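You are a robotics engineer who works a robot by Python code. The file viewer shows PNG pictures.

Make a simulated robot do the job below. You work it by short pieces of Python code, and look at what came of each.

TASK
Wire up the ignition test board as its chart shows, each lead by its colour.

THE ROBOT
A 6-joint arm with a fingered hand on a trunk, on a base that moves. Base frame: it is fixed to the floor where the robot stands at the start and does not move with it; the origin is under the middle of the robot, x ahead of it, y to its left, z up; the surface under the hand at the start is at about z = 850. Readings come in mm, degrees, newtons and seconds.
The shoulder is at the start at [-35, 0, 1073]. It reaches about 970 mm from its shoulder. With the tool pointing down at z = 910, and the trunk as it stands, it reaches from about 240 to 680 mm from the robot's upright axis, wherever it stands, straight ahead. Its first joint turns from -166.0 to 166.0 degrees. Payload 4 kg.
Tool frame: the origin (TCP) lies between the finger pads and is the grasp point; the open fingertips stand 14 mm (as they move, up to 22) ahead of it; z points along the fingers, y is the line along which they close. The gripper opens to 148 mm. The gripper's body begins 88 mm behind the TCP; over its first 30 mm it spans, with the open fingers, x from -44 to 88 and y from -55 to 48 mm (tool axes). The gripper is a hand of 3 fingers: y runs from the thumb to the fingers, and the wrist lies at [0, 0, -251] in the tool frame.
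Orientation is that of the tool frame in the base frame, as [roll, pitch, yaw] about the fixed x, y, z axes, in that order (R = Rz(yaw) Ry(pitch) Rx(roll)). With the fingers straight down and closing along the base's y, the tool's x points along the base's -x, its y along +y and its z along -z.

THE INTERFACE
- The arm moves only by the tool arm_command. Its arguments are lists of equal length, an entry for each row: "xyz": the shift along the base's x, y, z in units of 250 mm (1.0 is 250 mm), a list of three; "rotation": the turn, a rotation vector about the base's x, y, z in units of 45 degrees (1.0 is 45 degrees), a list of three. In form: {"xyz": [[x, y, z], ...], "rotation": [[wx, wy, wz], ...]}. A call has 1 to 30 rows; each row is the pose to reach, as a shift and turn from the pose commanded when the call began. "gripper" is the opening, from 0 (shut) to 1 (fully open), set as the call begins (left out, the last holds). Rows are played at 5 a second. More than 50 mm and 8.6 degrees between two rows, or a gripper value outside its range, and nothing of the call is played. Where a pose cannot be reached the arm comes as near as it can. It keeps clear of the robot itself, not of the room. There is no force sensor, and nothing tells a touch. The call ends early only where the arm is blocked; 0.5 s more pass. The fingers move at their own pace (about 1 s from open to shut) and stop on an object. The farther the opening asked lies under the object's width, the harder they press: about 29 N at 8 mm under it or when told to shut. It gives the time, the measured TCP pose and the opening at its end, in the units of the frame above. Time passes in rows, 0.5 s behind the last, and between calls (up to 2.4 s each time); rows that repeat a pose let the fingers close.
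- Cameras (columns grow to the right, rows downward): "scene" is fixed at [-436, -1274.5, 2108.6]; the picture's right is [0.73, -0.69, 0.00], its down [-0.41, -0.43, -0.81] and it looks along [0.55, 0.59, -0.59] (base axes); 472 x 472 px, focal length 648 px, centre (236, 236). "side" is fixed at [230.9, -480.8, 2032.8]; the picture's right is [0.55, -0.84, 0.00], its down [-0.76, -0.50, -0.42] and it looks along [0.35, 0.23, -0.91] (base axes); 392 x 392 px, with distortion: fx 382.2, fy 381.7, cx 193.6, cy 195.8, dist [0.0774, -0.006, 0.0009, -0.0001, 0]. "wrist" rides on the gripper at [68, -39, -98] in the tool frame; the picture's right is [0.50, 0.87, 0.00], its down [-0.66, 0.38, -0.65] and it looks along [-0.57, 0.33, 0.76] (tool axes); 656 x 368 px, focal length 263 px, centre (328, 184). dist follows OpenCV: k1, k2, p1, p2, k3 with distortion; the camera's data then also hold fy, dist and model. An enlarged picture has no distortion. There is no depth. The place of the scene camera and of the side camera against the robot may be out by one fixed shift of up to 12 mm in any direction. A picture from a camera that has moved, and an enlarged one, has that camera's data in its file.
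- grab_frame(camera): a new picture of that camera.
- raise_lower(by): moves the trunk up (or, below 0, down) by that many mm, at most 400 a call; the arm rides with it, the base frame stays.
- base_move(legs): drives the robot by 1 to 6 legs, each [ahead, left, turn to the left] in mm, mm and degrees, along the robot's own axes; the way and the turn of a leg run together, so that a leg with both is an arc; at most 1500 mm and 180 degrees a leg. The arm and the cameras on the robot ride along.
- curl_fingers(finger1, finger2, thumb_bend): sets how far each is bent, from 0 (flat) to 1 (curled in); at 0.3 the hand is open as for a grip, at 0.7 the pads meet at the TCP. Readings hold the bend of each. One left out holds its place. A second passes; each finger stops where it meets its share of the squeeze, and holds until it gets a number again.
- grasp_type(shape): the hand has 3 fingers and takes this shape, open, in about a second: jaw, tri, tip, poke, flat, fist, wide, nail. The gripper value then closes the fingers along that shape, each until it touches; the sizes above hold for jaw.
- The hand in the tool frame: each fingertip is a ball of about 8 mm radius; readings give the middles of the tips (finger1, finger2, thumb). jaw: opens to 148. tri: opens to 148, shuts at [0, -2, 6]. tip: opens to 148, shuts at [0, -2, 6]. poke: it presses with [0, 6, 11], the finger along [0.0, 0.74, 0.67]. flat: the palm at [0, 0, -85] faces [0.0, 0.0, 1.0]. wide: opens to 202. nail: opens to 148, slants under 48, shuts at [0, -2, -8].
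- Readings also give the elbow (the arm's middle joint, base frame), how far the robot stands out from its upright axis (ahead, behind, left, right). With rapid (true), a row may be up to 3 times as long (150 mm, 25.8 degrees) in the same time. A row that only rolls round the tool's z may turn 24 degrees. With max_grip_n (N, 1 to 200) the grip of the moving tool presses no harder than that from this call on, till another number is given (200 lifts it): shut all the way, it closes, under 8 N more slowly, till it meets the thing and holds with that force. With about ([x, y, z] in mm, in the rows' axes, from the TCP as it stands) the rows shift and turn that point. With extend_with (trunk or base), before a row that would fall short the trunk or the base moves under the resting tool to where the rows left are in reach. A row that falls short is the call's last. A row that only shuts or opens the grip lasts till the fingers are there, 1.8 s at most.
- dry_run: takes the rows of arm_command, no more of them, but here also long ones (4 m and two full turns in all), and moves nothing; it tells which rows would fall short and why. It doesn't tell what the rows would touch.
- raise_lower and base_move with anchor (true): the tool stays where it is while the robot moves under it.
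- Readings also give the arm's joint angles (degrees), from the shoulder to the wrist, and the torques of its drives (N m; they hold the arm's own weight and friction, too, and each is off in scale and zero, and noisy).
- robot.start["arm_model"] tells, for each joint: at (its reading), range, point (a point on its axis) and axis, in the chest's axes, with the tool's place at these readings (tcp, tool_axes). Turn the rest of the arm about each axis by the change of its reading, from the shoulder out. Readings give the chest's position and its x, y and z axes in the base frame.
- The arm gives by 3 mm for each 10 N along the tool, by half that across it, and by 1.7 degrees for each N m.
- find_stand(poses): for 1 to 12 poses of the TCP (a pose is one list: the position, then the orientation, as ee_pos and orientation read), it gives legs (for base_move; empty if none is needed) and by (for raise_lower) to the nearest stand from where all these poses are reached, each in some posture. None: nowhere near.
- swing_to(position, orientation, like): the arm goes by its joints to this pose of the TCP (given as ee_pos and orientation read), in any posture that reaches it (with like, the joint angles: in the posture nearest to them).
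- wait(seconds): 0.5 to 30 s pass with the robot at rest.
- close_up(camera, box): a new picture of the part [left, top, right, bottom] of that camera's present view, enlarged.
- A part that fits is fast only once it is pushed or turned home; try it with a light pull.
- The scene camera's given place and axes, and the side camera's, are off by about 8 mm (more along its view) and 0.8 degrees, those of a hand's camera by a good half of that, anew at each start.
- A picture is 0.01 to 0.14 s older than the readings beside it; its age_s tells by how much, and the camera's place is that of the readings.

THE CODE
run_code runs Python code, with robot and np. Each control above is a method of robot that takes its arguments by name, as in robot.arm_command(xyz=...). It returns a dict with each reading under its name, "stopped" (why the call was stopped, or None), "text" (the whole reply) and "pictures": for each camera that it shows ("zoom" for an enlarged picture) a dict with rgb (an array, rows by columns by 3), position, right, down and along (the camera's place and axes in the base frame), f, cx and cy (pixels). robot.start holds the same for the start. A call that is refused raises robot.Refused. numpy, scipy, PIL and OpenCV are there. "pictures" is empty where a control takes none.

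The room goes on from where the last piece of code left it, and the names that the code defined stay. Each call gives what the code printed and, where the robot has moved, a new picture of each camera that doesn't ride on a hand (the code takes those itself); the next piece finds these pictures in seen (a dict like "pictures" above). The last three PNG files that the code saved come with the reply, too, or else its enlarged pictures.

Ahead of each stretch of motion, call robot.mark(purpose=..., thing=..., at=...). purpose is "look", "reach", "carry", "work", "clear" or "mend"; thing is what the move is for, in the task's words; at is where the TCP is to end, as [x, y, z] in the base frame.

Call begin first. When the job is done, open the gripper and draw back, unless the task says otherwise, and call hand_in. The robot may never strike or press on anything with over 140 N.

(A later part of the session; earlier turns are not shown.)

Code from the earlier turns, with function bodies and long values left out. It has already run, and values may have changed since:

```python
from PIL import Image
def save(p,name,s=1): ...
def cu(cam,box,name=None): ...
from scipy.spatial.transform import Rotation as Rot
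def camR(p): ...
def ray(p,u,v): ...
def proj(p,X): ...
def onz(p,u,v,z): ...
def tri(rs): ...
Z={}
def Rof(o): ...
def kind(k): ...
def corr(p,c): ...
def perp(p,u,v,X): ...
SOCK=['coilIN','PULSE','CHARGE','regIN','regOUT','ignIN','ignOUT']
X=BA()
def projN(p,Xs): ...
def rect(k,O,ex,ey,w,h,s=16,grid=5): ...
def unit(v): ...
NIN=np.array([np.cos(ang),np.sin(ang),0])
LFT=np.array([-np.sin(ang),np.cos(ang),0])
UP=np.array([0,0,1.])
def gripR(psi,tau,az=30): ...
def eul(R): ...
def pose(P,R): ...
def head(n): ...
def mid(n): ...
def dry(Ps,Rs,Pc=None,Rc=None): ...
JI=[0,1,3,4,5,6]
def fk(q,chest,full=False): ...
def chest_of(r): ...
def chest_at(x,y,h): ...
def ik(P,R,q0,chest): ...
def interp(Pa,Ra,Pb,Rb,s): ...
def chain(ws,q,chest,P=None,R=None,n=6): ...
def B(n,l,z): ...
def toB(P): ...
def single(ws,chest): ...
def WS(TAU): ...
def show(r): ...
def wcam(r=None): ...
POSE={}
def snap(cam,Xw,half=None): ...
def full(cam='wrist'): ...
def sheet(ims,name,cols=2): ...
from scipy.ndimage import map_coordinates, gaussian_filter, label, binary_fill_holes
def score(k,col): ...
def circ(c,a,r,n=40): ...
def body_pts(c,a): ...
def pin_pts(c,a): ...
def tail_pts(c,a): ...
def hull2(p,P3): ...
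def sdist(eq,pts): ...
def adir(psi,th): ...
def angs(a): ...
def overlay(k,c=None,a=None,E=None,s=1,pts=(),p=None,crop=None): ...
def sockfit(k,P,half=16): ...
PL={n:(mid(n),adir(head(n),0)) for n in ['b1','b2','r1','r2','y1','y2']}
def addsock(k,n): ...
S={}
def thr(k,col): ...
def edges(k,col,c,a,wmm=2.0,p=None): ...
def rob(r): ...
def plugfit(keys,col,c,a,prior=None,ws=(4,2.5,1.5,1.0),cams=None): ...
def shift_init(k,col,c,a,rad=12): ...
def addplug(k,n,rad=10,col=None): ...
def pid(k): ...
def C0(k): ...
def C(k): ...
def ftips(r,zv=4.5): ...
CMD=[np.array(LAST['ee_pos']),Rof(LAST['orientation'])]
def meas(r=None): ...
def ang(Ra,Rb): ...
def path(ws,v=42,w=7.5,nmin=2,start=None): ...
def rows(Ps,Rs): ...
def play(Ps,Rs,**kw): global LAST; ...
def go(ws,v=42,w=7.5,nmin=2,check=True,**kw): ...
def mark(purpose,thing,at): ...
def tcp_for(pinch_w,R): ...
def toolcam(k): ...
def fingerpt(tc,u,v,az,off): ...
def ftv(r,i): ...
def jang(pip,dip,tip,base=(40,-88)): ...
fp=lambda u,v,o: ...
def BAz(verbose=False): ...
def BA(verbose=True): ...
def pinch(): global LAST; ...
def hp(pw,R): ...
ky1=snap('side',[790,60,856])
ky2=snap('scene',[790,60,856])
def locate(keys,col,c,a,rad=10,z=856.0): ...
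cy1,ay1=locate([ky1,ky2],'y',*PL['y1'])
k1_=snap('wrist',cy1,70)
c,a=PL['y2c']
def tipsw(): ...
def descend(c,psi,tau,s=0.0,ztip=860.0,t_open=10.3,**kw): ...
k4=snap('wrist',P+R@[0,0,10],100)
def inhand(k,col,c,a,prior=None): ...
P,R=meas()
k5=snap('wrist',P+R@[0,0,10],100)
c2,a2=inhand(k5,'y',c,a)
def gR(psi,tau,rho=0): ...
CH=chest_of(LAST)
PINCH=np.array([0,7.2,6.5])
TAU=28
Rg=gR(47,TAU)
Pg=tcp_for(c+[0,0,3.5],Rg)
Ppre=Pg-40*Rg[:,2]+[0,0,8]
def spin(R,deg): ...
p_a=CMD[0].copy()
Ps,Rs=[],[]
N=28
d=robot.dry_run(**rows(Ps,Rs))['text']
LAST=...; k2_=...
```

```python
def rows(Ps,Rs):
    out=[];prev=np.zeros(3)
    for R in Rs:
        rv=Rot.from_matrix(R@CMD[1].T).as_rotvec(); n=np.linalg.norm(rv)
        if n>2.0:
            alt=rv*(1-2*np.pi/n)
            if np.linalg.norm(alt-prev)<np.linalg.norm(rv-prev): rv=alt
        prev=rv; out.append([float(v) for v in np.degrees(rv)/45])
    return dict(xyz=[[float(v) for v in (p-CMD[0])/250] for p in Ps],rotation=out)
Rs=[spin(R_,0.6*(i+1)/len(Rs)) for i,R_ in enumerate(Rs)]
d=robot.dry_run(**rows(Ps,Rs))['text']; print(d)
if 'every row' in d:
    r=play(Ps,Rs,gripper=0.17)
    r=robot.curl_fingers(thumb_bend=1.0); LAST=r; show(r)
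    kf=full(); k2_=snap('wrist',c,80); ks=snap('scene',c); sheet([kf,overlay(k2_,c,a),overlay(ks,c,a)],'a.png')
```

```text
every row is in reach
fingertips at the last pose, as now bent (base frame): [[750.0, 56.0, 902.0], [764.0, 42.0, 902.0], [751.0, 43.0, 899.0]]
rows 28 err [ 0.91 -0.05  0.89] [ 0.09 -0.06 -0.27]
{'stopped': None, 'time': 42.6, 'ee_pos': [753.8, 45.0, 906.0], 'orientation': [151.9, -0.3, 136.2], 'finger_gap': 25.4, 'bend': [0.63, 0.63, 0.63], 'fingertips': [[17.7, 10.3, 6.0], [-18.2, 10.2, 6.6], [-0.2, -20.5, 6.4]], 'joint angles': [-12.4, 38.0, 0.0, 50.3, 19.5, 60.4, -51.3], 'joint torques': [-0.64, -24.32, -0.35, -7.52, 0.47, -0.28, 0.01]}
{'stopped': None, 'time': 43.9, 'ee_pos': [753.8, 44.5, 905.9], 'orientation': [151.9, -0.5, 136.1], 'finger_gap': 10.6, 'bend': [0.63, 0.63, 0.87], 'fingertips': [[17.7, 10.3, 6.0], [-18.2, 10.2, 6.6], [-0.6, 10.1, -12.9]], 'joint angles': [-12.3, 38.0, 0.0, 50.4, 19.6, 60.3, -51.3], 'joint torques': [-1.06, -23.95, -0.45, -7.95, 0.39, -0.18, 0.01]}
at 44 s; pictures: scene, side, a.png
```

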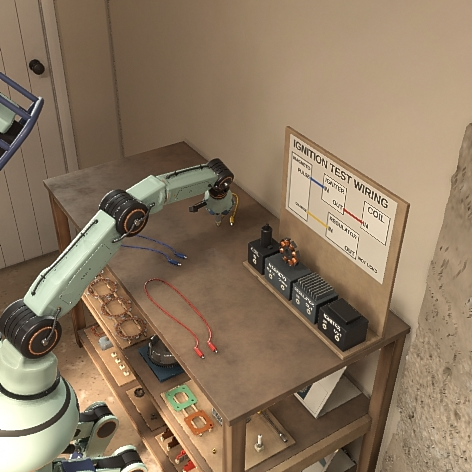

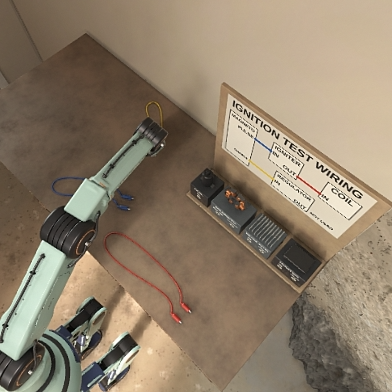

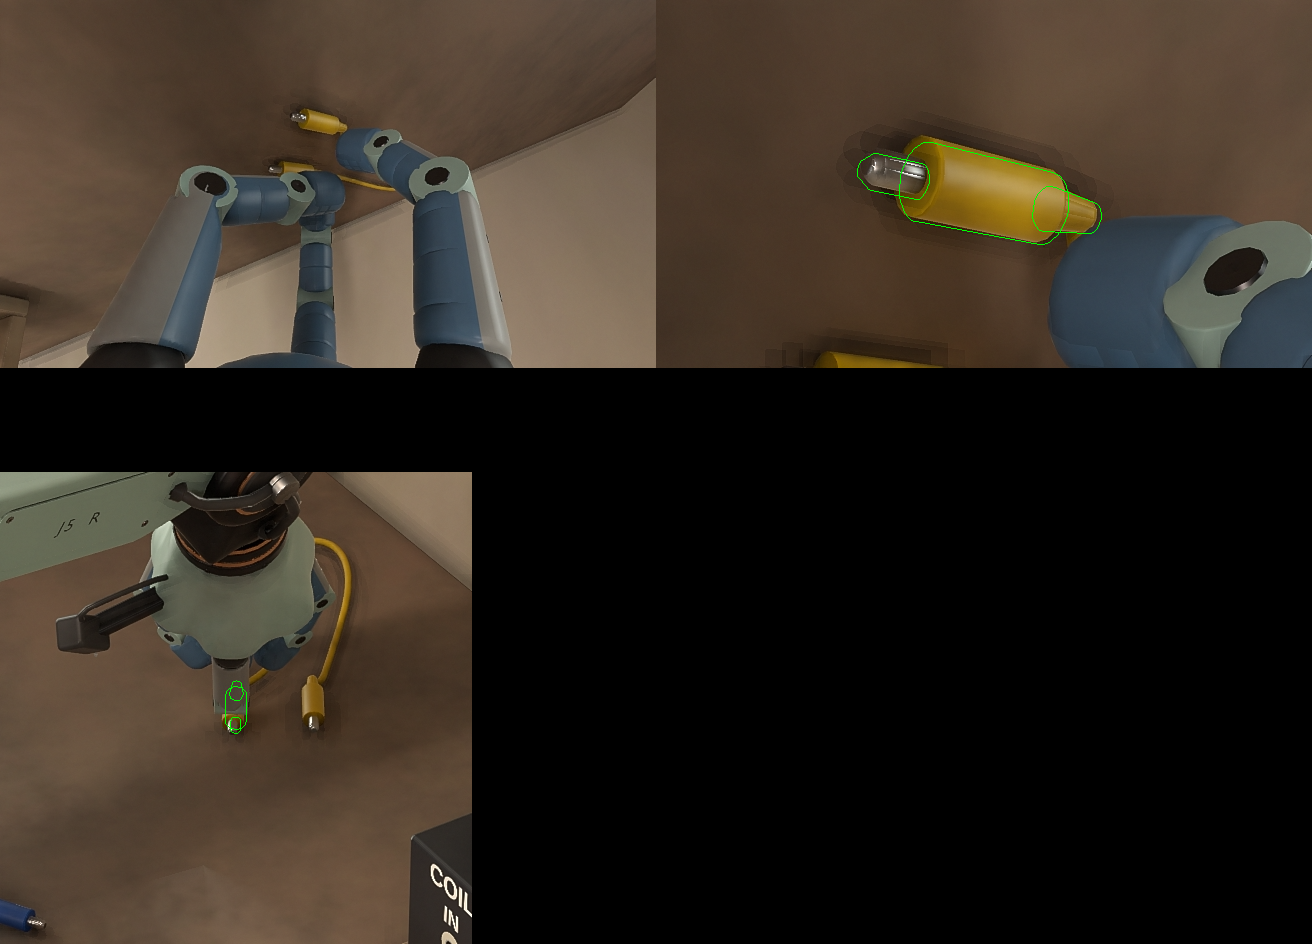

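```python
c,a=locate([k2_],'y',c,a,rad=4)
mark('reach','yellow lead',tcp_for(c,Rg))
descend(c,angs(a)[0]+180,TAU,s=0,ztip=861.0,t_open=10.3)
P,R=meas(); k4=snap('wrist',P+R@[0,5,5],100); c2,a2=locate([k4],'y',c,a,rad=3)
i1=overlay(k4,c2,a2,plugfit.E[k4][0],s=1,pts=tipsw())
r=robot.curl_fingers(finger1=0.7,finger2=0.7); LAST=r; show(r); print(tipsw(),meas()[0]-CMD[0])
k5=snap('wrist',P+R@[0,5,5],100); c3,a3=inhand(k5,'y',c2,a2)
sheet([i1,overlay(k5,c3,a3,plugfit.E[k5][0],s=1,pts=tipsw())],'a.png')
```

```text
plug [770.43  65.02 856.23] [-134.1   -0.2] {'w_46': (77, 0.06)}
rows 6 err [-0.21 -0.55  0.71] [ 0.07 -0.07 -0.45]
{'stopped': None, 'time': 45.6, 'ee_pos': [763.2, 58.0, 861.5], 'orientation': [151.9, 0.0, 135.5], 'finger_gap': 32.3, 'bend': [0.63, 0.63, 1.0], 'fingertips': [[17.7, 10.3, 6.0], [-18.2, 10.2, 6.6], [-0.3, 27.2, -34.3]], 'joint angles': [-13.5, 41.4, 0.0, 51.4, 19.3, 55.3, -51.2], 'joint torques': [-1.28, -23.95, -0.43, -7.91, 0.29, -0.13, 0.03]}
tips [array([758.92,  78.9 , 861.06]), array([784.67,  53.88, 860.48])] err [-0.69 -0.26  0.3 ]
plug [769.82  64.97 856.26] [-134.8   -0.1] {'w_48': (67, 0.09)}
{'stopped': None, 'time': 46.9, 'ee_pos': [761.8, 59.2, 863.3], 'orientation': [151.8, 0.0, 135.5], 'finger_gap': 36.7, 'bend': [0.67, 0.64, 1.0], 'fingertips': [[12.2, 7.4, 6.4], [-14.9, 9.2, 6.7], [0.5, 27.9, -39.5]], 'joint angles': [-13.5, 41.2, 0.0, 51.4, 19.4, 55.4, -51.2], 'joint torques': [-0.32, -21.84, -0.38, -6.54, -0.11, 0.04, -0.01]}
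[array([759.79,  74.56, 861.16]), array([780.33,  56.8 , 861.74]), array([765.59,  63.77, 911.3 ])] [-1.61  0.65  2.51]
plug [767.47  64.13 858.41] [-134.9    1. ] {'w_49': (67, 0.03)} in tool [-0.59  4.29  7.85] [ 0.01 -0.87 -0.49]
at 47 s; pictures: scene, side, a.png
```

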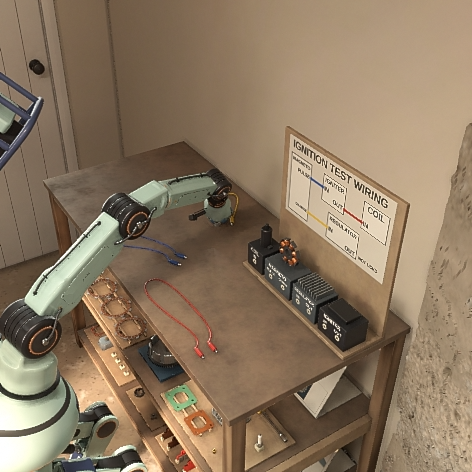

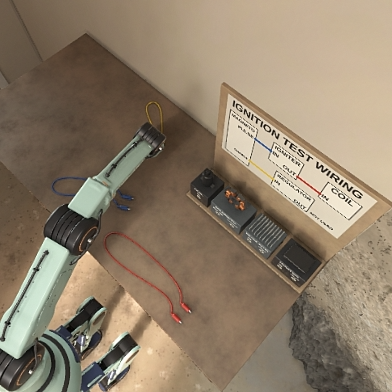

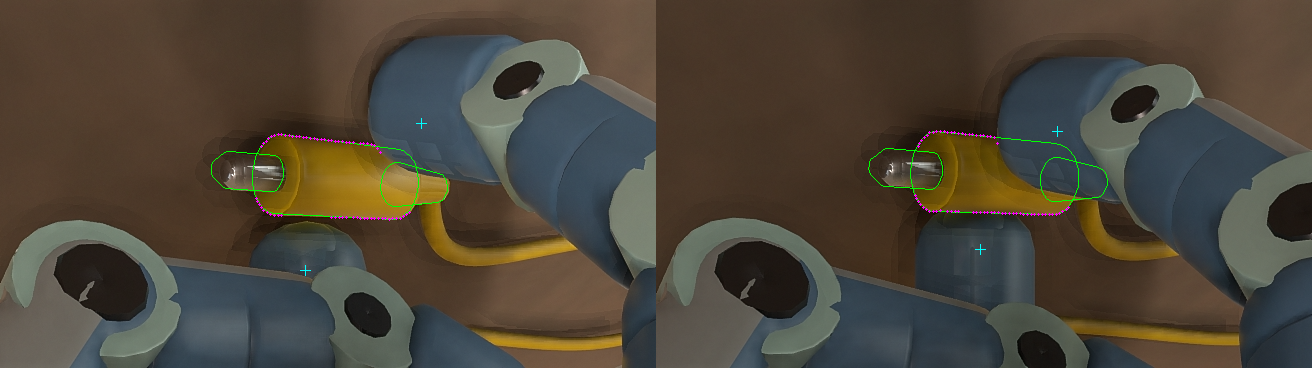

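```python
mark('carry','yellow lead',B(-150,-175,862))
r=go([(CMD[0]+[0,0,17],CMD[1])],v=8,nmin=3); print(tipsw())
P,R=meas(); k6=snap('wrist',P+R@[0,5,5],100); P5,R5=meas(POSE[k5])
c4,a4=inhand(k6,'y',P+R@(R5.T@(c3-P5)),R@R5.T@a3)
ks=snap('scene',P)
sheet([overlay(k6,c4,a4,plugfit.E[k6][0],s=1,pts=tipsw()),overlay(ks,c4,a4)],'a.png')
```

```text
rows 4 err [ 0.89 -1.05  0.91] [ 0.07 -0.07 -0.45]
{'stopped': None, 'time': 48.3, 'ee_pos': [764.3, 57.5, 878.7], 'orientation': [151.9, 0.0, 135.5], 'finger_gap': 39.4, 'bend': [0.68, 0.66, 1.0], 'fingertips': [[9.8, 2.6, 7.4], [-12.6, 7.1, 7.7], [0.3, 28.3, -40.0]], 'joint angles': [-13.5, 41.1, 0.0, 48.9, 18.7, 58.0, -50.0], 'joint torques': [-1.59, -24.51, -0.47, -8.06, 0.29, -0.14, 0.04]}
[array([761.36,  68.49, 873.4 ]), array([780.22,  55.72, 875.25]), array([768.38,  62.08, 927.31])]
plug [765.54  62.4  870.07] [-145.     2.7] {'w_50': (17, 0.09)} in tool [ 2.55 -0.22  9.67] [ 0.18 -0.84 -0.5 ]
at 48 s; pictures: scene, side, a.png
```

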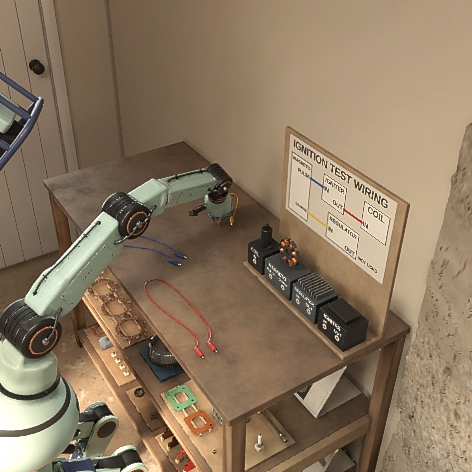

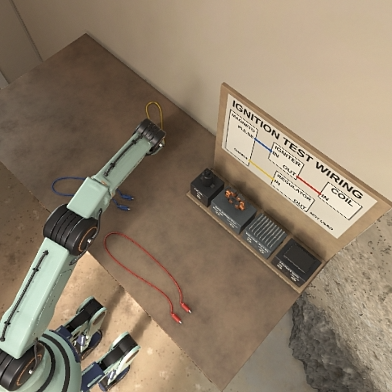

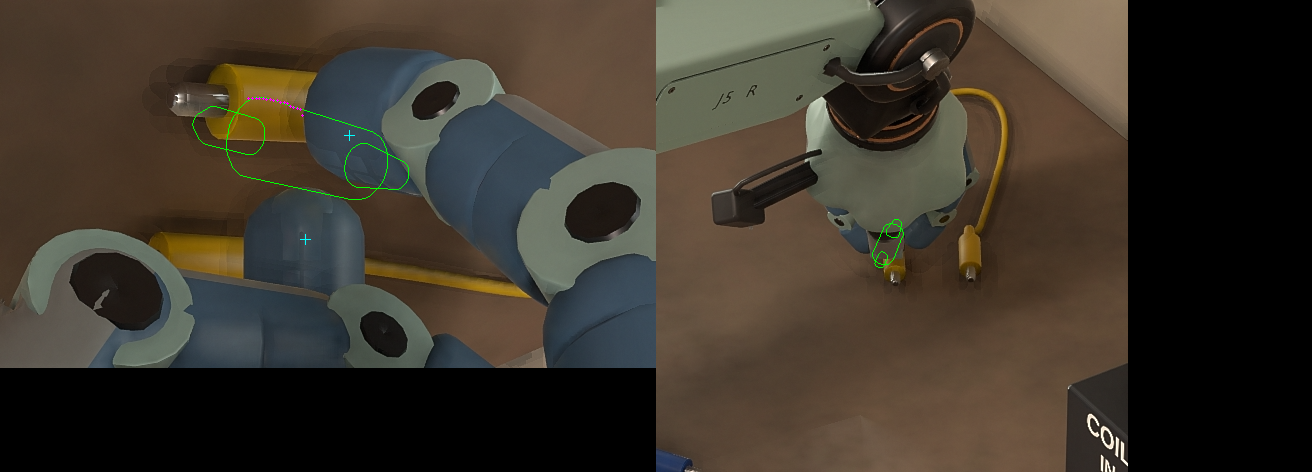

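```python
Pn=CMD[0]+[-25,-15,75]; Rn=gR(47,22)
mark('mend','yellow lead',Pn)
r=go([(Pn,Rn)],v=25)
r=robot.grasp_type(shape='nail'); LAST=r; show(r)
r=play([CMD[0].copy()],[CMD[1]],gripper=0.17); print(r['text'])
P,R=meas(); kf=full(); k6=snap('wrist',P+R@[0,0,-10],130); ks=snap('scene',P+[0,0,15])
overlay(k6,s=2,pts=tipsw()).save('a.png'); sheet([Image.fromarray(Z[kf]['rgb']),overlay(ks,s=2,pts=tipsw())],'b.png')
```

```text
rows 6 err [ 1.59 -2.05 -0.99] [ 0.14  0.15 -0.1 ]
{'stopped': None, 'time': 50.0, 'ee_pos': [740.0, 41.5, 951.8], 'orientation': [158.0, -0.2, 136.9], 'finger_gap': 41.1, 'bend': [0.68, 0.66, 1.0], 'fingertips': [[9.8, 2.6, 7.4], [-12.6, 7.1, 7.7], [0.7, 27.2, -43.0]], 'joint angles': [-14.0, 39.4, 0.0, 38.3, 12.5, 74.3, -45.3], 'joint torques': [-0.83, -24.47, -0.42, -7.56, 0.42, -0.23, -0.02]}
{'stopped': None, 'time': 50.9, 'ee_pos': [739.9, 41.4, 951.9], 'orientation': [158.0, -0.2, 136.9], 'finger_gap': 144.9, 'bend': [0.31, 0.31, 0.32], 'fingertips': [[68.5, 39.6, 7.3], [-69.7, 40.1, 6.7], [0.1, -77.0, 8.5]], 'joint angles': [-14.0, 39.4, 0.0, 38.3, 12.6, 74.2, -45.3], 'joint torques': [-1.3, -24.07, -0.41, -7.99, 0.3, -0.14, 0.0]}
rows 1 err [ 1.59 -2.05 -0.99] [ 0.14  0.15 -0.1 ]
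{'stopped': None, 'time': 53.6, 'ee_pos': [740.0, 41.5, 951.8], 'orientation': [158.0, -0.2, 136.9], 'finger_gap': 25.4, 'bend': [0.7, 0.7, 0.56], 'fingertips': [[16.0, 8.5, -8.6], [-15.9, 8.5, -9.0], [0.4, -19.7, -9.5]], 'joint angles': [-14.0, 39.4, 0.0, 38.3, 12.6, 74.2, -45.3], 'joint torques': [-1.28, -24.08, -0.48, -7.73, 0.3, -0.15, 0.01]}
time: 53.6
ee_pos: [740.0, 41.5, 951.8]
orientation: [158.0, -0.2, 136.9]
finger_gap: 25.4
shape: nail
bend: [0.7, 0.7, 0.56]
fingertips: [[16.0, 8.5, -8.6], [-15.9, 8.5, -9.0], [0.4, -19.7, -9.5]]
joint angles: [-14.0, 39.4, 0.0, 38.3, 12.6, 74.2, -45.3]
joint torques: [-1.28, -24.08, -0.48, -7.73, 0.3, -0.15, 0.01]
elbow: [329.7, -46.1, 1145.8]
joints allow a turn about the tool's z of: [210.0, -120.0]
trunk travel left (down, up): [-95.0, 222.0]
robot x, y, heading: [42.0, -61.1, -10.2]
stands out: [730.0, 317.0, 362.0, 260.0]
chest position: [-16.4, -52.4, 951.0]
chest axes: [[0.9613, -0.1686, -0.2181], [0.1727, 0.985, 0.0], [0.2148, -0.0377, 0.9759]]
at 54 s; pictures: scene, side, a.png, b.png
```

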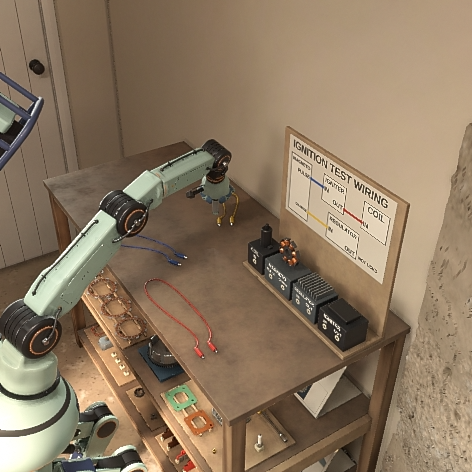

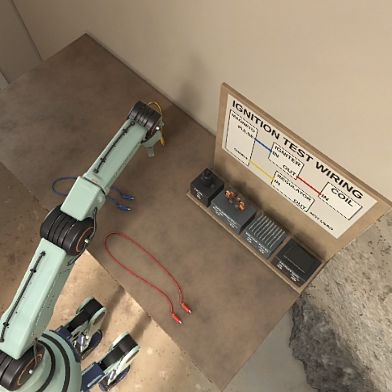

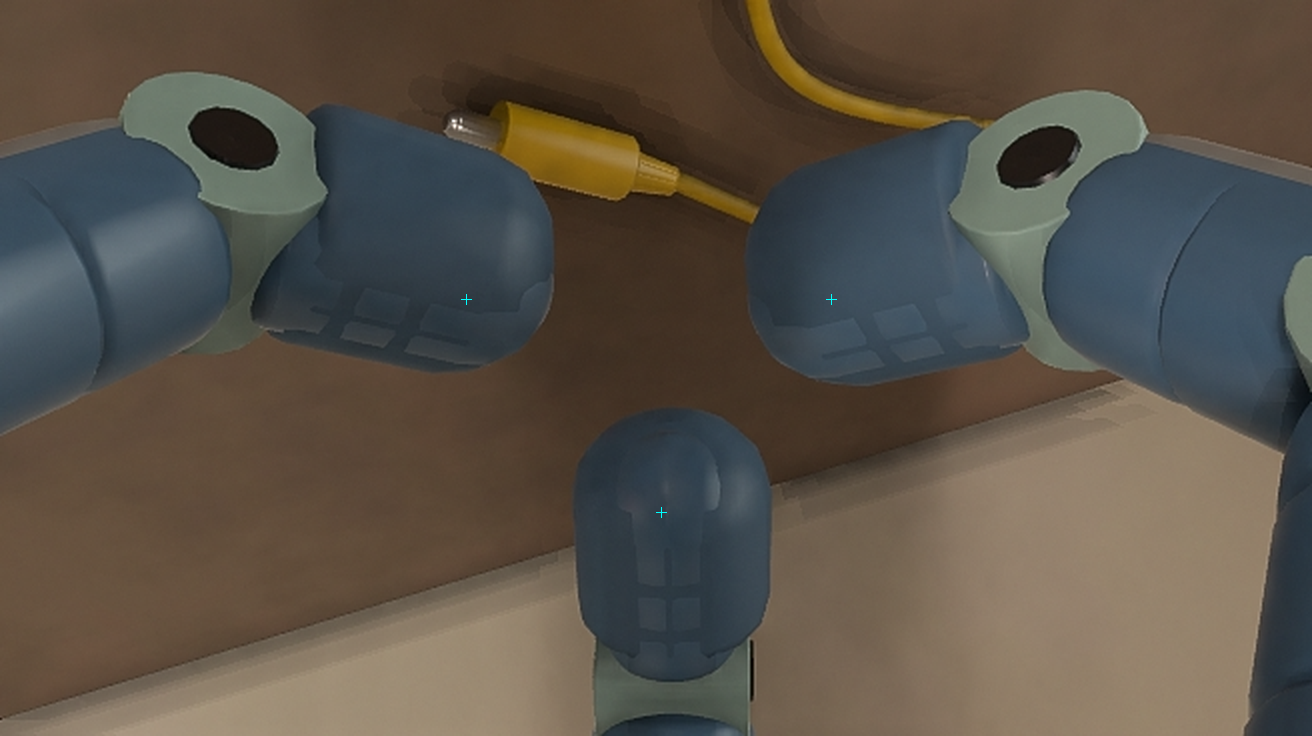

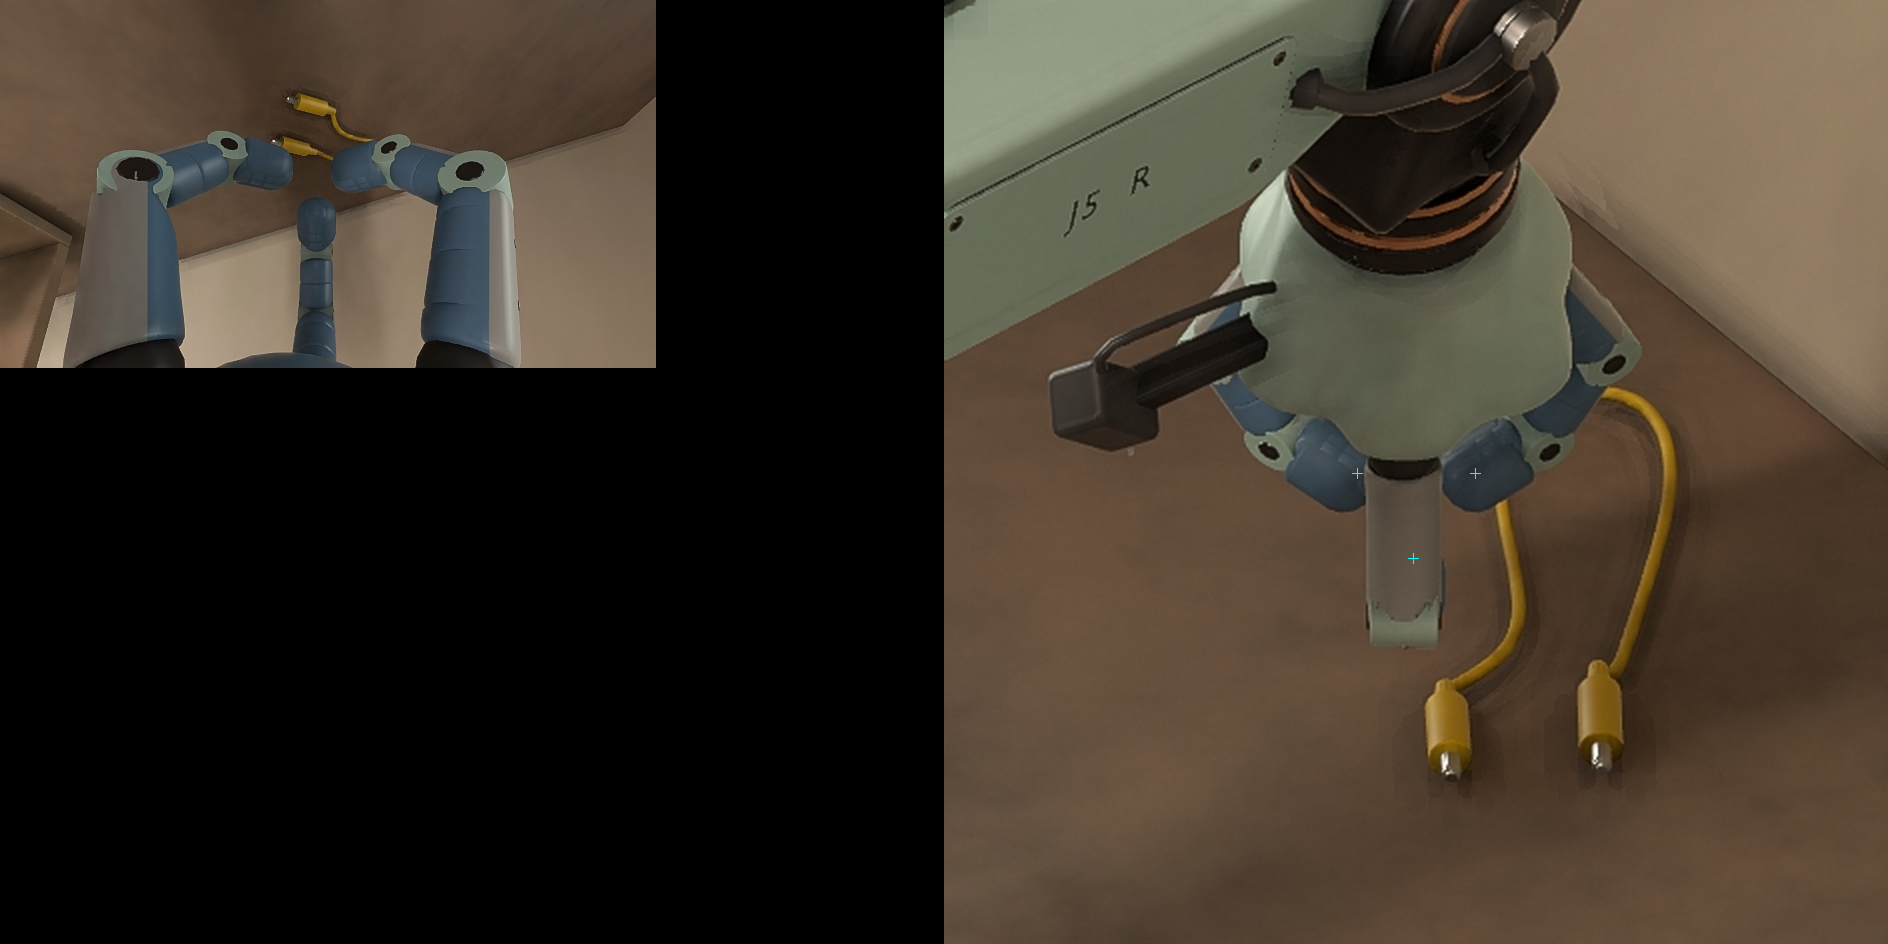

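```python
tcn=toolcam(kf)
pp,dp=fingerpt(tcn,469,171,30,10.5),fingerpt(tcn,389,147.5,30,9.5); print('f1',pp,dp,jang(pp,dp,[18.1,-8.6]))
pp,dp=fingerpt(tcn,137,170,270,11.5),fingerpt(tcn,229,144,270,9.5); print('th',pp,dp,jang(pp,dp,[19.7,-9.5]))
kb1=snap('side',PL['b1'][0],45); kr1=snap('side',PL['r1'][0],45)
def topview(k,c,psi,w=150,h=150,s=4):
    f_=adir(psi,0); return rect(k,np.array([c[0],c[1],854]),np.cross(f_,UP),-f_,w,h,s=s,grid=10)
sheet([topview('sd_blue',PL['b1'][0],-70),topview('sd_red',PL['r1'][0],-100),topview(ky1,cy1,-132)],'a.png',3)
# module tops
for nm,ps in dict(rotor_top=[('sc_sockL',525/2,45/2),('sd_sockL',556/2,182/2)],mag_corner=[('sc_sockL',607/2,557/2),('sd_sockL',696/2,616/2)],coil_corner=[('sc_sockL',272/2,254/2),('sd_sockL',298/2,280/2)],fin=[('sc_sockR',440/2,197/2),('sd_sockR',373/2,223/2)],lid=[('sc_sockR',590/2,312/2),('sd_sockR',532/2,330/2)]).items():
    Pq,e=tri([ray(C(k_),u,v) for k_,u,v in ps]); print(nm,toB(Pq)-[0,0,891.7],e)
```

```text
f1 [ 58.82 -42.41] [ 39.98 -14.36] (array([-22.,  56.,  41.]), array([49.3, 33.8, 22.6]), 75)
th [ 59.3  -43.71] [ 42.03 -13.75] (array([-24.,  53.,  49.]), array([48.3, 34.6, 22.7]), 79)
rotor_top [ 35.36  -4.11 125.74] [0.04 0.04]
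mag_corner [  2.76 -88.57  43.38] [0.32 0.32]
coil_corner [ 1.78 46.95 43.87] [0.05 0.05]
fin [   8.66 -195.53   63.05] [0.12 0.12]
lid [  15.74 -239.5    58.99] [0.2 0.2]
at 54 s; pictures: a.png
```

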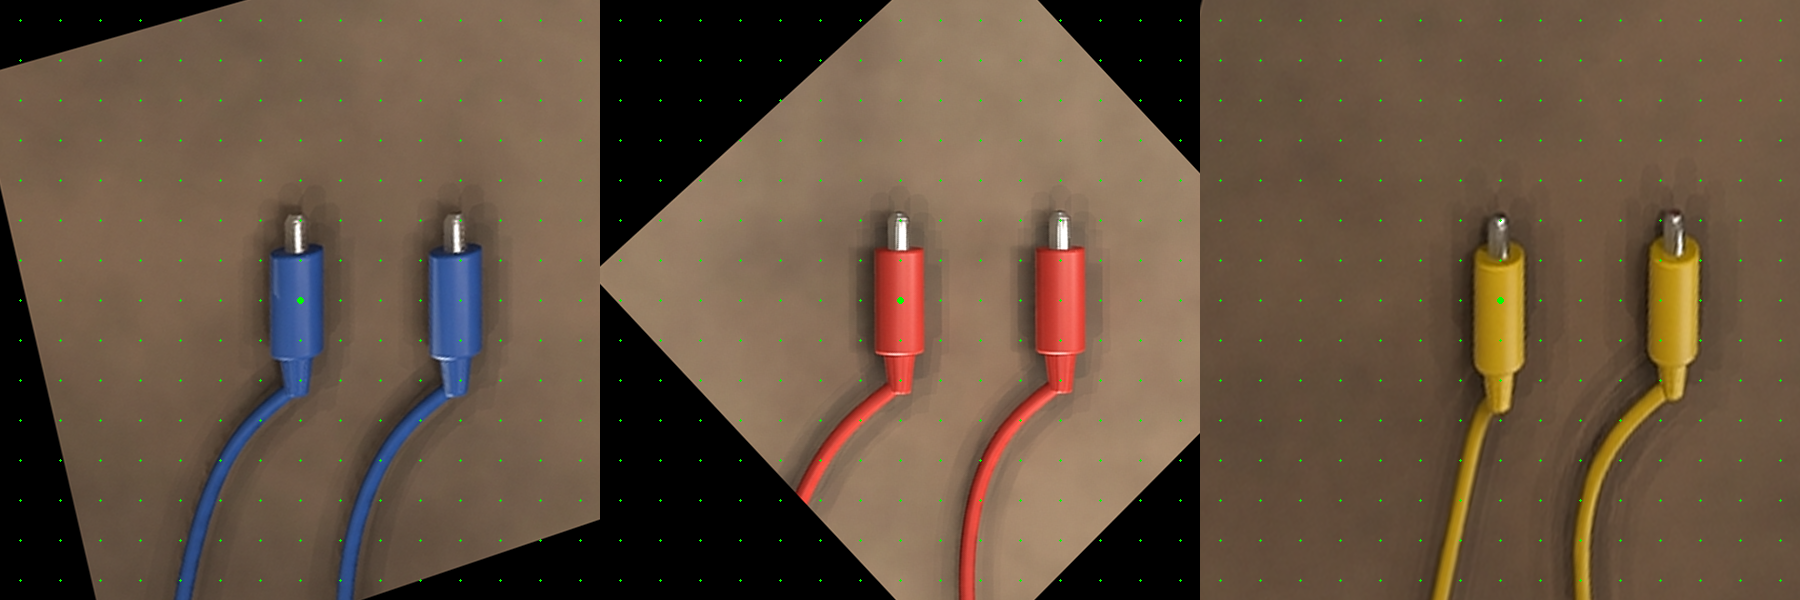

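```python
CH0=chest_of(robot.start)
def stand(n,l): p=n*NIN+l*LFT; return chest_at(p[0],p[1],-10.3)
c,a=locate([snap('scene',c),snap('wrist',c,55)],'y',c,a,rad=5)
NP=np.array([0,7.5,-7.0])
def npose(pw,psi,tau=0,rho=0): R_=gR(psi,tau,rho); return np.array(pw,float)-R_@NP,R_
def test(ch,items):
    for n,(P_,R_) in items.items():
        q,e=ik(P_,R_,[0,30,0,70,0,70,0],ch); print('  ',n,np.round(q[JI]),round(e,1))
for n,l in ((90,170),(100,150)):
    print(n,l); test(stand(n,l),dict(y2=npose(c-9*a,angs(a)[0]),y2up=npose(c-9*a+[0,0,60],angs(a)[0]),PULSE=npose(X['PULSE']-30*NIN,-10.6),CHARGE=npose(X['CHARGE']-30*NIN,-10.6)))
for n,l in ((80,-230),(60,-260)):
    print(n,l); test(stand(n,l),{**{k:npose(X[k]-30*NIN,-10.6) for k in SOCK},'b1':npose(PL['b1'][0],-70),'r2':npose(PL['r2'][0],-100),'r2up':npose(PL['r2'][0]+[0,0,80],-100)})
```

```text
plug [769.36  61.32 857.18] [-130.     0.1] {'sc_57': (66, 0.2), 'w_58': (67, 0.09)}
90 170
   y2 [ -4.  58.  42.  -1.  71. 123.] 0.0
   y2up [ -4.  55.  38.  -1.  77. 123.] 0.0
   PULSE [ 29.  54.  46.   5.  72. -30.] 0.0
   CHARGE [ 34.  69.  16.   5.  86. -33.] 0.0
100 150
   y2 [ -5.  56.  46.  -1.  68. 125.] 0.0
   y2up [ -5.  52.  44.  -1.  75. 125.] 0.0
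   PULSE [ 28.  50.  54.   5.  67. -30.] 0.0
   CHARGE [ 33.  58.  39.   5.  75. -34.] 0.0
80 -230
   coilIN [-14.  42.  68.  -3.  60.  16.] 0.0
   PULSE [-7. 40. 73. -1. 58.  7.] 0.0
   CHARGE [-1. 39. 74. -0. 57.  1.] 0.0
   regIN [ 6. 39. 73.  1. 58. -6.] 0.0
   regOUT [ 11.  41.  71.   2.  59. -11.] 0.0
   ignIN [ 17.  43.  66.   3.  61. -18.] 0.0
   ignOUT [ 21.  47.  60.   4.  64. -22.] 0.0
   b1 [-35.  42.  78.  -7.  52.  99.] 0.0
   r2 [  8.  13. 136.   4.  22.  78.] 0.0
   r2up [  9.   1. 133.   2.  37.  79.] 0.0
60 -260
   coilIN [-16.  48.  58.  -3.  65.  18.] 0.0
   PULSE [-9. 44. 65. -2. 62. 10.] 0.0
   CHARGE [-4. 42. 67. -1. 61.  4.] 0.0
   regIN [ 3. 42. 68.  1. 60. -3.] 0.0
   regOUT [ 8. 43. 66.  1. 61. -8.] 0.0
   ignIN [ 14.  45.  62.   3.  63. -14.] 0.0
   ignOUT [ 18.  48.  56.   3.  66. -19.] 0.0
   b1 [-36.  47.  68.  -7.  57.  99.] 0.0
   r2 [  3.  14. 132.   1.  24.  86.] 0.0
   r2up [  3.   3. 130.   1.  38.  86.] 0.0
at 54 s; pictures: 186_zoom.png, 187_zoom.png
```

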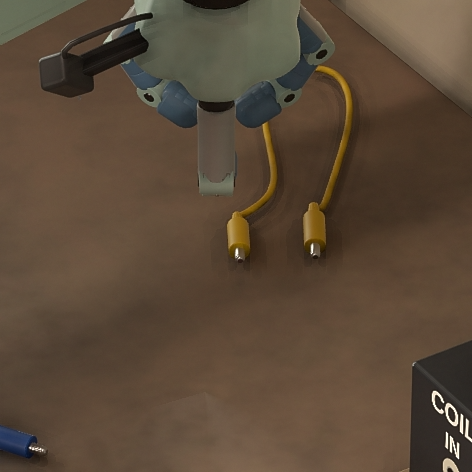

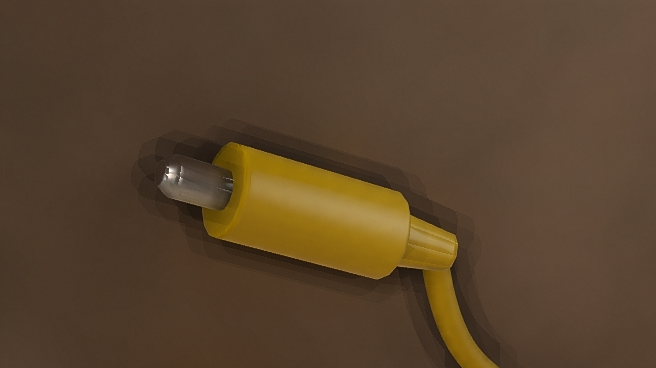

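```python
for dz in (0,40):
  for n in (105,120):
    for l in (-20,-50,-80):
        ch=stand(n,l); ch=(ch[0]+[0,0,dz],ch[1]); o=[]
        for nm,(P_,R_) in dict(y2=npose(c-9*a,angs(a)[0]),y2up=npose(c-9*a+[0,0,40],angs(a)[0]),ignOUT=npose(X['ignOUT']-30*NIN,-10.6),ignIN=npose(X['ignIN']-30*NIN,-10.6),r2=npose(PL['r2'][0]-9*PL['r2'][1],-100),r2up=npose(PL['r2'][0]-9*PL['r2'][1]+[0,0,60],-100)).items():
            q,e=ik(P_,R_,[0,30,0,70,0,70,0],ch); o.append(f'{nm} j4={q[3]:.0f} j6={q[5]:.0f} e={e:.0f}')
        print(dz,n,l,' | '.join(o))
print(np.array([42,-61.1,0])@NIN,np.array([42,-61.1,0])@LFT)
```

```text
0 105 -20 y2 j4=17 j6=83 e=0 | y2up j4=12 j6=89 e=1 | ignOUT j4=12 j6=86 e=10 | ignIN j4=34 j6=77 e=0 | r2 j4=125 j6=-28 e=0 | r2up j4=123 j6=38 e=0
0 105 -50 y2 j4=12 j6=85 e=6 | y2up j4=12 j6=87 e=8 | ignOUT j4=19 j6=85 e=0 | ignIN j4=45 j6=72 e=0 | r2 j4=128 j6=27 e=0 | r2up j4=127 j6=36 e=0
0 105 -80 y2 j4=12 j6=83 e=13 | y2up j4=12 j6=86 e=15 | ignOUT j4=38 j6=76 e=0 | ignIN j4=52 j6=68 e=0 | r2 j4=131 j6=25 e=0 | r2up j4=130 j6=35 e=0
0 120 -20 y2 j4=35 j6=74 e=0 | y2up j4=33 j6=78 e=0 | ignOUT j4=12 j6=88 e=3 | ignIN j4=43 j6=73 e=0 | r2 j4=127 j6=27 e=0 | r2up j4=126 j6=37 e=0
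0 120 -50 y2 j4=25 j6=80 e=0 | y2up j4=20 j6=85 e=0 | ignOUT j4=34 j6=77 e=0 | ignIN j4=51 j6=69 e=0 | r2 j4=131 j6=26 e=0 | r2up j4=129 j6=35 e=0
0 120 -80 y2 j4=12 j6=85 e=5 | y2up j4=12 j6=88 e=6 | ignOUT j4=45 j6=72 e=0 | ignIN j4=58 j6=65 e=0 | r2 j4=134 j6=24 e=0 | r2up j4=132 j6=34 e=0
40 105 -20 y2 j4=18 j6=79 e=0 | y2up j4=17 j6=83 e=0 | ignOUT j4=12 j6=84 e=9 | ignIN j4=36 j6=73 e=0 | r2 j4=125 j6=23 e=0 | r2up j4=125 j6=31 e=0
40 105 -50 y2 j4=12 j6=82 e=6 | y2up j4=12 j6=85 e=6 | ignOUT j4=24 j6=80 e=0 | ignIN j4=46 j6=68 e=0 | r2 j4=128 j6=21 e=0 | r2up j4=128 j6=30 e=0
40 105 -80 y2 j4=12 j6=80 e=13 | y2up j4=12 j6=83 e=13 | ignOUT j4=39 j6=71 e=0 | ignIN j4=54 j6=64 e=0 | r2 j4=131 j6=19 e=0 | r2up j4=131 j6=28 e=0
40 120 -20 y2 j4=36 j6=71 e=0 | y2up j4=35 j6=74 e=0 | ignOUT j4=12 j6=85 e=1 | ignIN j4=44 j6=69 e=0 | r2 j4=127 j6=22 e=0 | r2up j4=127 j6=30 e=0
40 120 -50 y2 j4=25 j6=76 e=0 | y2up j4=25 j6=80 e=0 | ignOUT j4=36 j6=73 e=0 | ignIN j4=53 j6=65 e=0 | r2 j4=131 j6=19 e=0 | r2up j4=130 j6=29 e=0
40 120 -80 y2 j4=12 j6=82 e=4 | y2up j4=12 j6=85 e=5 | ignOUT j4=47 j6=68 e=0 | ignIN j4=59 j6=61 e=0 | r2 j4=134 j6=17 e=0 | r2up j4=133 j6=27 e=0
52.522712186718486 -52.33139310730352
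at 54 s; pictures: none, as the robot has not moved
```

```python
mark('mend','yellow lead',CMD[0])
r=robot.raise_lower(by=145,anchor=True); LAST=r; print(r['stopped'],r['ee_pos'],r['chest position'],r['joint angles'])
k1=snap('scene',[150,-200,400],60);k2=snap('side',[150,-160,400],50); sheet([k1,k2],'c.png')
if not r['stopped']:
    r=robot.base_move(legs=[[76,8,0]],anchor=True); LAST=r; print(r['text'])
CMD[:]=meas(); CH=chest_of(LAST)
k1=snap('scene',[220,-200,400],60);k2=snap('side',[220,-160,400],50); sheet([k1,k2],'b.png')
```

```text
None [739.6, 41.5, 951.9] [-18.7, -52.0, 1092.6] [-13.0, 45.9, 0.0, 56.0, 16.4, 54.2, -52.1]
time: 59.7
ee_pos: [737.9, 43.1, 950.6]
orientation: [158.0, -0.2, 136.9]
finger_gap: 24.9
shape: nail
bend: [0.69, 0.69, 0.56]
fingertips: [[18.4, 10.2, -7.4], [-18.4, 10.7, -7.8], [-0.1, -21.3, -8.9]]
joint angles: [-13.4, 40.1, 0.0, 67.3, 17.5, 48.9, -53.7]
joint torques: [-0.92, -23.39, -0.34, -7.46, 0.26, -0.11, 0.02]
elbow: [348.2, -48.9, 1301.7]
trunk travel left (down, up): [-239.0, 77.0]
robot x, y, heading: [70.8, -63.5, -10.1]
stands out: [700.0, 297.0, 362.0, 260.0]
chest position: [10.9, -53.3, 1092.2]
chest axes: [[0.9721, -0.1705, -0.161], [0.1727, 0.985, 0.0], [0.1586, -0.0278, 0.987]]
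stopped in leg 1: the robot was blocked (the scanner: something stands in the base's way); the commanded pose is now the measured one
at 60 s; pictures: scene, side, c.png, b.png
```

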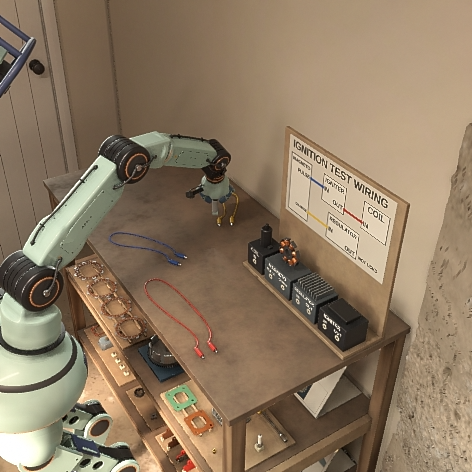

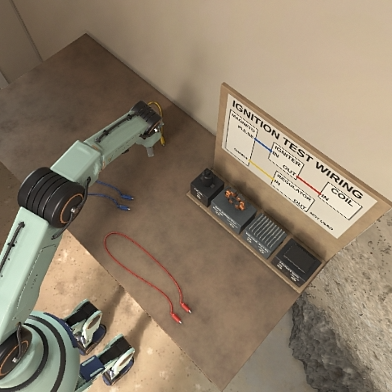

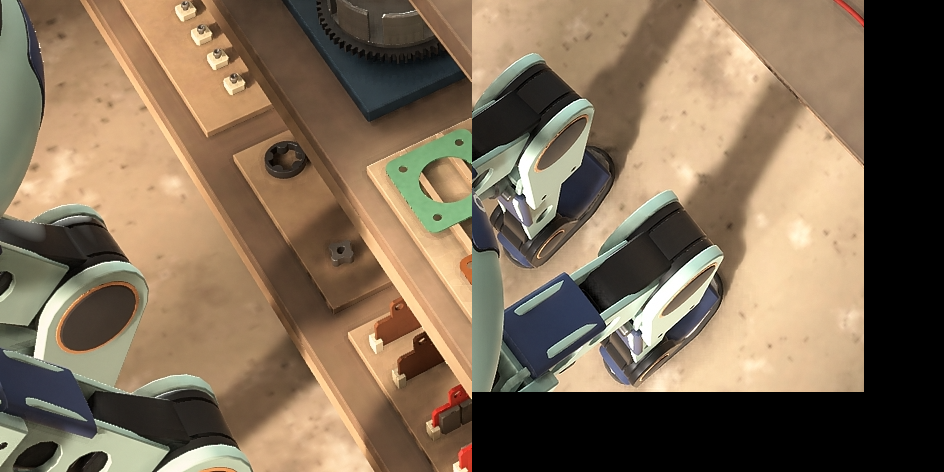

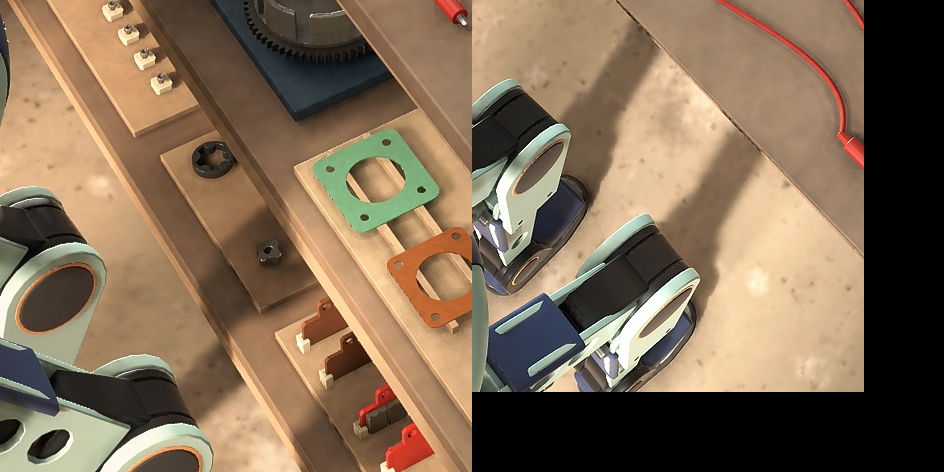

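```python
def shifted(da,dl):
    h=np.radians(LAST['robot x, y, heading'][2]); d=np.array([np.cos(h)*da-np.sin(h)*dl,np.sin(h)*da+np.cos(h)*dl,0]); ch=chest_of(LAST); return ch[0]+d,ch[1]
for dl in (0,80,120,160,200,-60,-100,-140):
    ch=shifted(-3,dl); o=[]
    for nm,(P_,R_) in dict(y2=npose(c-9*a,angs(a)[0]),y2up=npose(c-9*a+[0,0,40],angs(a)[0]),PULSE=npose(X['PULSE']-30*NIN,-10.6),CHARGE=npose(X['CHARGE']-30*NIN,-10.6),regIN=npose(X['regIN']-30*NIN,-10.6),ignOUT=npose(X['ignOUT']-30*NIN,-10.6)).items():
        q,e=ik(P_,R_,[0,30,0,70,0,70,0],ch); o.append(f'{nm} j4={q[3]:.0f} e={e:.0f}')
    print(dl,' | '.join(o))
```

```text
0 y2 j4=12 e=19 | y2up j4=12 e=20 | PULSE j4=72 e=0 | CHARGE j4=68 e=0 | regIN j4=60 e=0 | ignOUT j4=12 e=10
80 y2 j4=12 e=4 | y2up j4=12 e=5 | PULSE j4=66 e=0 | CHARGE j4=58 e=0 | regIN j4=44 e=0 | ignOUT j4=12 e=40
120 y2 j4=20 e=0 | y2up j4=12 e=0 | PULSE j4=61 e=0 | CHARGE j4=51 e=0 | regIN j4=30 e=0 | ignOUT j4=12 e=56
160 y2 j4=30 e=0 | y2up j4=28 e=0 | PULSE j4=55 e=0 | CHARGE j4=41 e=0 | regIN j4=12 e=8 | ignOUT j4=12 e=73
200 y2 j4=34 e=0 | y2up j4=32 e=0 | PULSE j4=47 e=0 | CHARGE j4=24 e=0 | regIN j4=12 e=22 | ignOUT j4=12 e=91
-60 y2 j4=12 e=33 | y2up j4=12 e=34 | PULSE j4=75 e=0 | CHARGE j4=72 e=0 | regIN j4=67 e=0 | ignOUT j4=36 e=0
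-100 y2 j4=12 e=44 | y2up j4=12 e=45 | PULSE j4=75 e=0 | CHARGE j4=74 e=0 | regIN j4=71 e=0 | ignOUT j4=48 e=0
-140 y2 j4=12 e=56 | y2up j4=12 e=57 | PULSE j4=75 e=0 | CHARGE j4=75 e=0 | regIN j4=73 e=0 | ignOUT j4=56 e=0
at 60 s; pictures: none, as the robot has not moved
```

```python
mark('reach','yellow lead',npose(c-9*a,angs(a)[0])[0])
r=robot.base_move(legs=[[-4,175,0]],anchor=True); LAST=r; print(r['stopped'],r['robot x, y, heading'],r['ee_pos'])
CMD[:]=meas(); CH=chest_of(LAST)
psi=angs(a)[0]; Pg,Rg=npose(c-9*a,psi); Ppre=Pg+[0,0,42]
N=28; Ps=[];Rs=[]; p_a=CMD[0].copy(); dpsi=(psi-47)   # clockwise
for i in range(1,N+1):
    u=i/N; s=u*u*(3-2*u)*0.35+u*0.65
    Ps.append(p_a+(Ppre-p_a)*s); Rs.append(gR(47+dpsi*s,22*(1-min(1,s*2))**2))
print(dpsi,max(ang(Rs[i],Rs[i+1]) for i in range(N-1)))
d=robot.dry_run(**rows(Ps,Rs))['text']; print(d)
if 'every row' in d:
    r=play(Ps,Rs)
    kf=full(); k2_=snap('wrist',c,80); c2,a2=locate([k2_],'y',c,a,rad=5); sheet([kf,overlay(k2_,c2,a2,plugfit.E[k2_][0],pts=tipsw())],'a.png')
```

```text
None [101.4, 103.4, -10.1] [738.5, 37.4, 950.1]
-176.98795735831223 7.423140054879192
every row is in reach
fingertips at the last pose, as now bent (base frame): [[787.0, 54.0, 901.0], [760.0, 77.0, 901.0], [793.0, 90.0, 901.0]]
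rows 28 err [-0.36 -0.86  0.64] [-0.09  0.2   0.19]
{'stopped': None, 'time': 69.6, 'ee_pos': [779.6, 73.1, 892.8], 'orientation': [179.8, 0.1, -39.8], 'finger_gap': 24.9, 'bend': [0.69, 0.69, 0.56], 'fingertips': [[18.4, 10.2, -7.4], [-18.4, 10.7, -7.8], [-0.1, -21.3, -8.9]], 'joint angles': [-7.4, 62.7, 0.0, 28.2, -1.3, 80.1, 127.2], 'joint torques': [-0.59, -27.0, -0.34, -7.5, 0.07, 0.0, 0.02]}
plug [771.76  63.53 856.07] [-129.2   -0. ] {'w_64': (44, 0.12)}
at 70 s; pictures: scene, side, a.png
```

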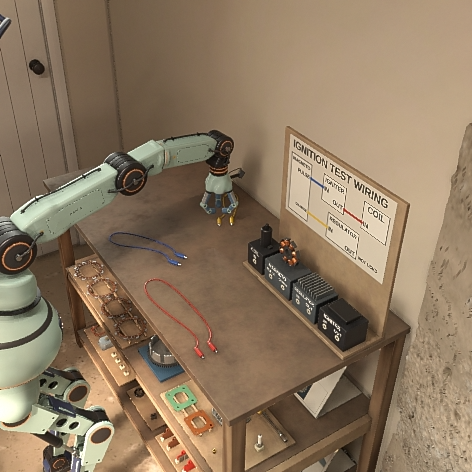

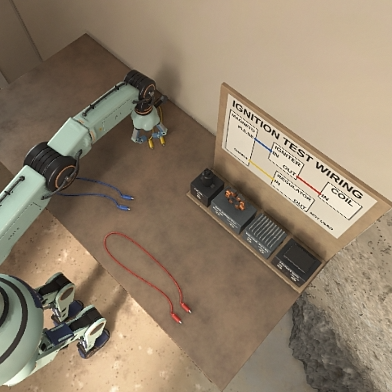

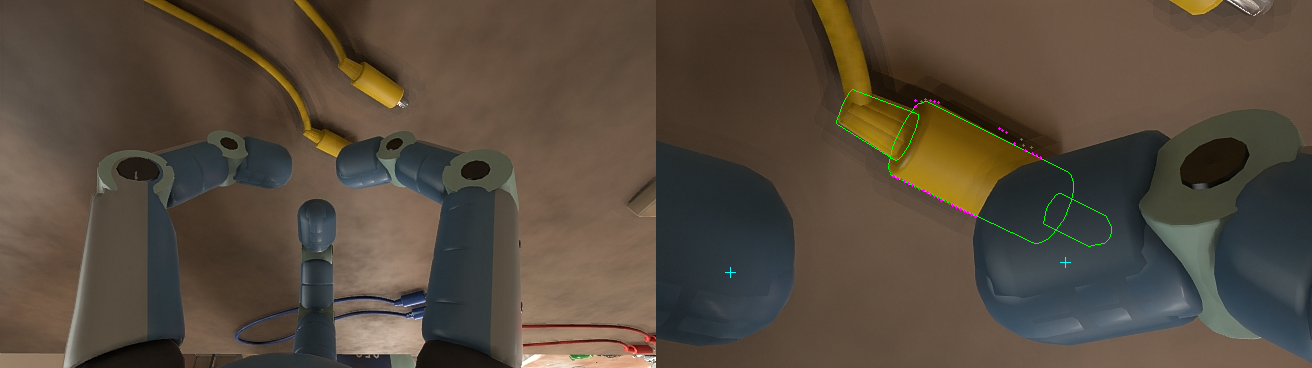

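```python
def score(k,col):
    im=gaussian_filter(Z[k]['rgb'].astype(float),(0.7,0.7,0)); R_,G_,B_=im[...,0],im[...,1],im[...,2]
    if col=='y': s=1-(B_+3)/(G_+3); m=np.clip((G_-B_)/40,0,1)
    elif col=='r': s=1-(G_+3)/(R_+3); m=np.clip((R_-G_)/50,0,1)
    else: s=1-(R_+3)/(B_+3); m=np.clip((B_-R_)/25,0,1)
    return s*m, im
ksd=snap('side',c); ksc=snap('scene',c); k1_=snap('wrist',cy1,70)
cs,as_=locate([ksd,ksc],'y',c,a,rad=4); c1f,a1f=locate([ksd,ksc],'y',cy1,ay1,rad=4); c1w,a1w=locate([k1_],'y',c1f,a1f,rad=4)
c2,a2,info=plugfit([k2_],'y',c2,a2,prior=lambda x:[(x[2]-856)/0.3,x[4]/0.5],ws=(2,1.5,1)); print(c2,angs(a2),info)
sheet([overlay(ksd,cs,as_,s=1.5,pts=tipsw()),overlay(ksc,cs,as_,s=1.5,pts=tipsw()),overlay(k1_,c1w,a1w),overlay(k2_,c2,a2,plugfit.E[k2_][0])],'a.png')
```

```text
plug [770.44  63.01 855.77] [-130.2    0. ] {'sd_65': (93, 0.04), 'sc_66': (85, 0.06)}
plug [805.54  37.68 855.95] [-132.6   -0.3] {'sd_65': (87, 0.09), 'sc_66': (86, 0.14)}
plug [805.8   37.7  856.31] [-131.2    0.1] {'w_67': (92, 0.1)}
[771.88  63.46 856.14] (np.float64(-129.908463005208), np.float64(-0.02956528582556502)) {'w_64': (60, 0.12)}
at 70 s; pictures: a.png
```

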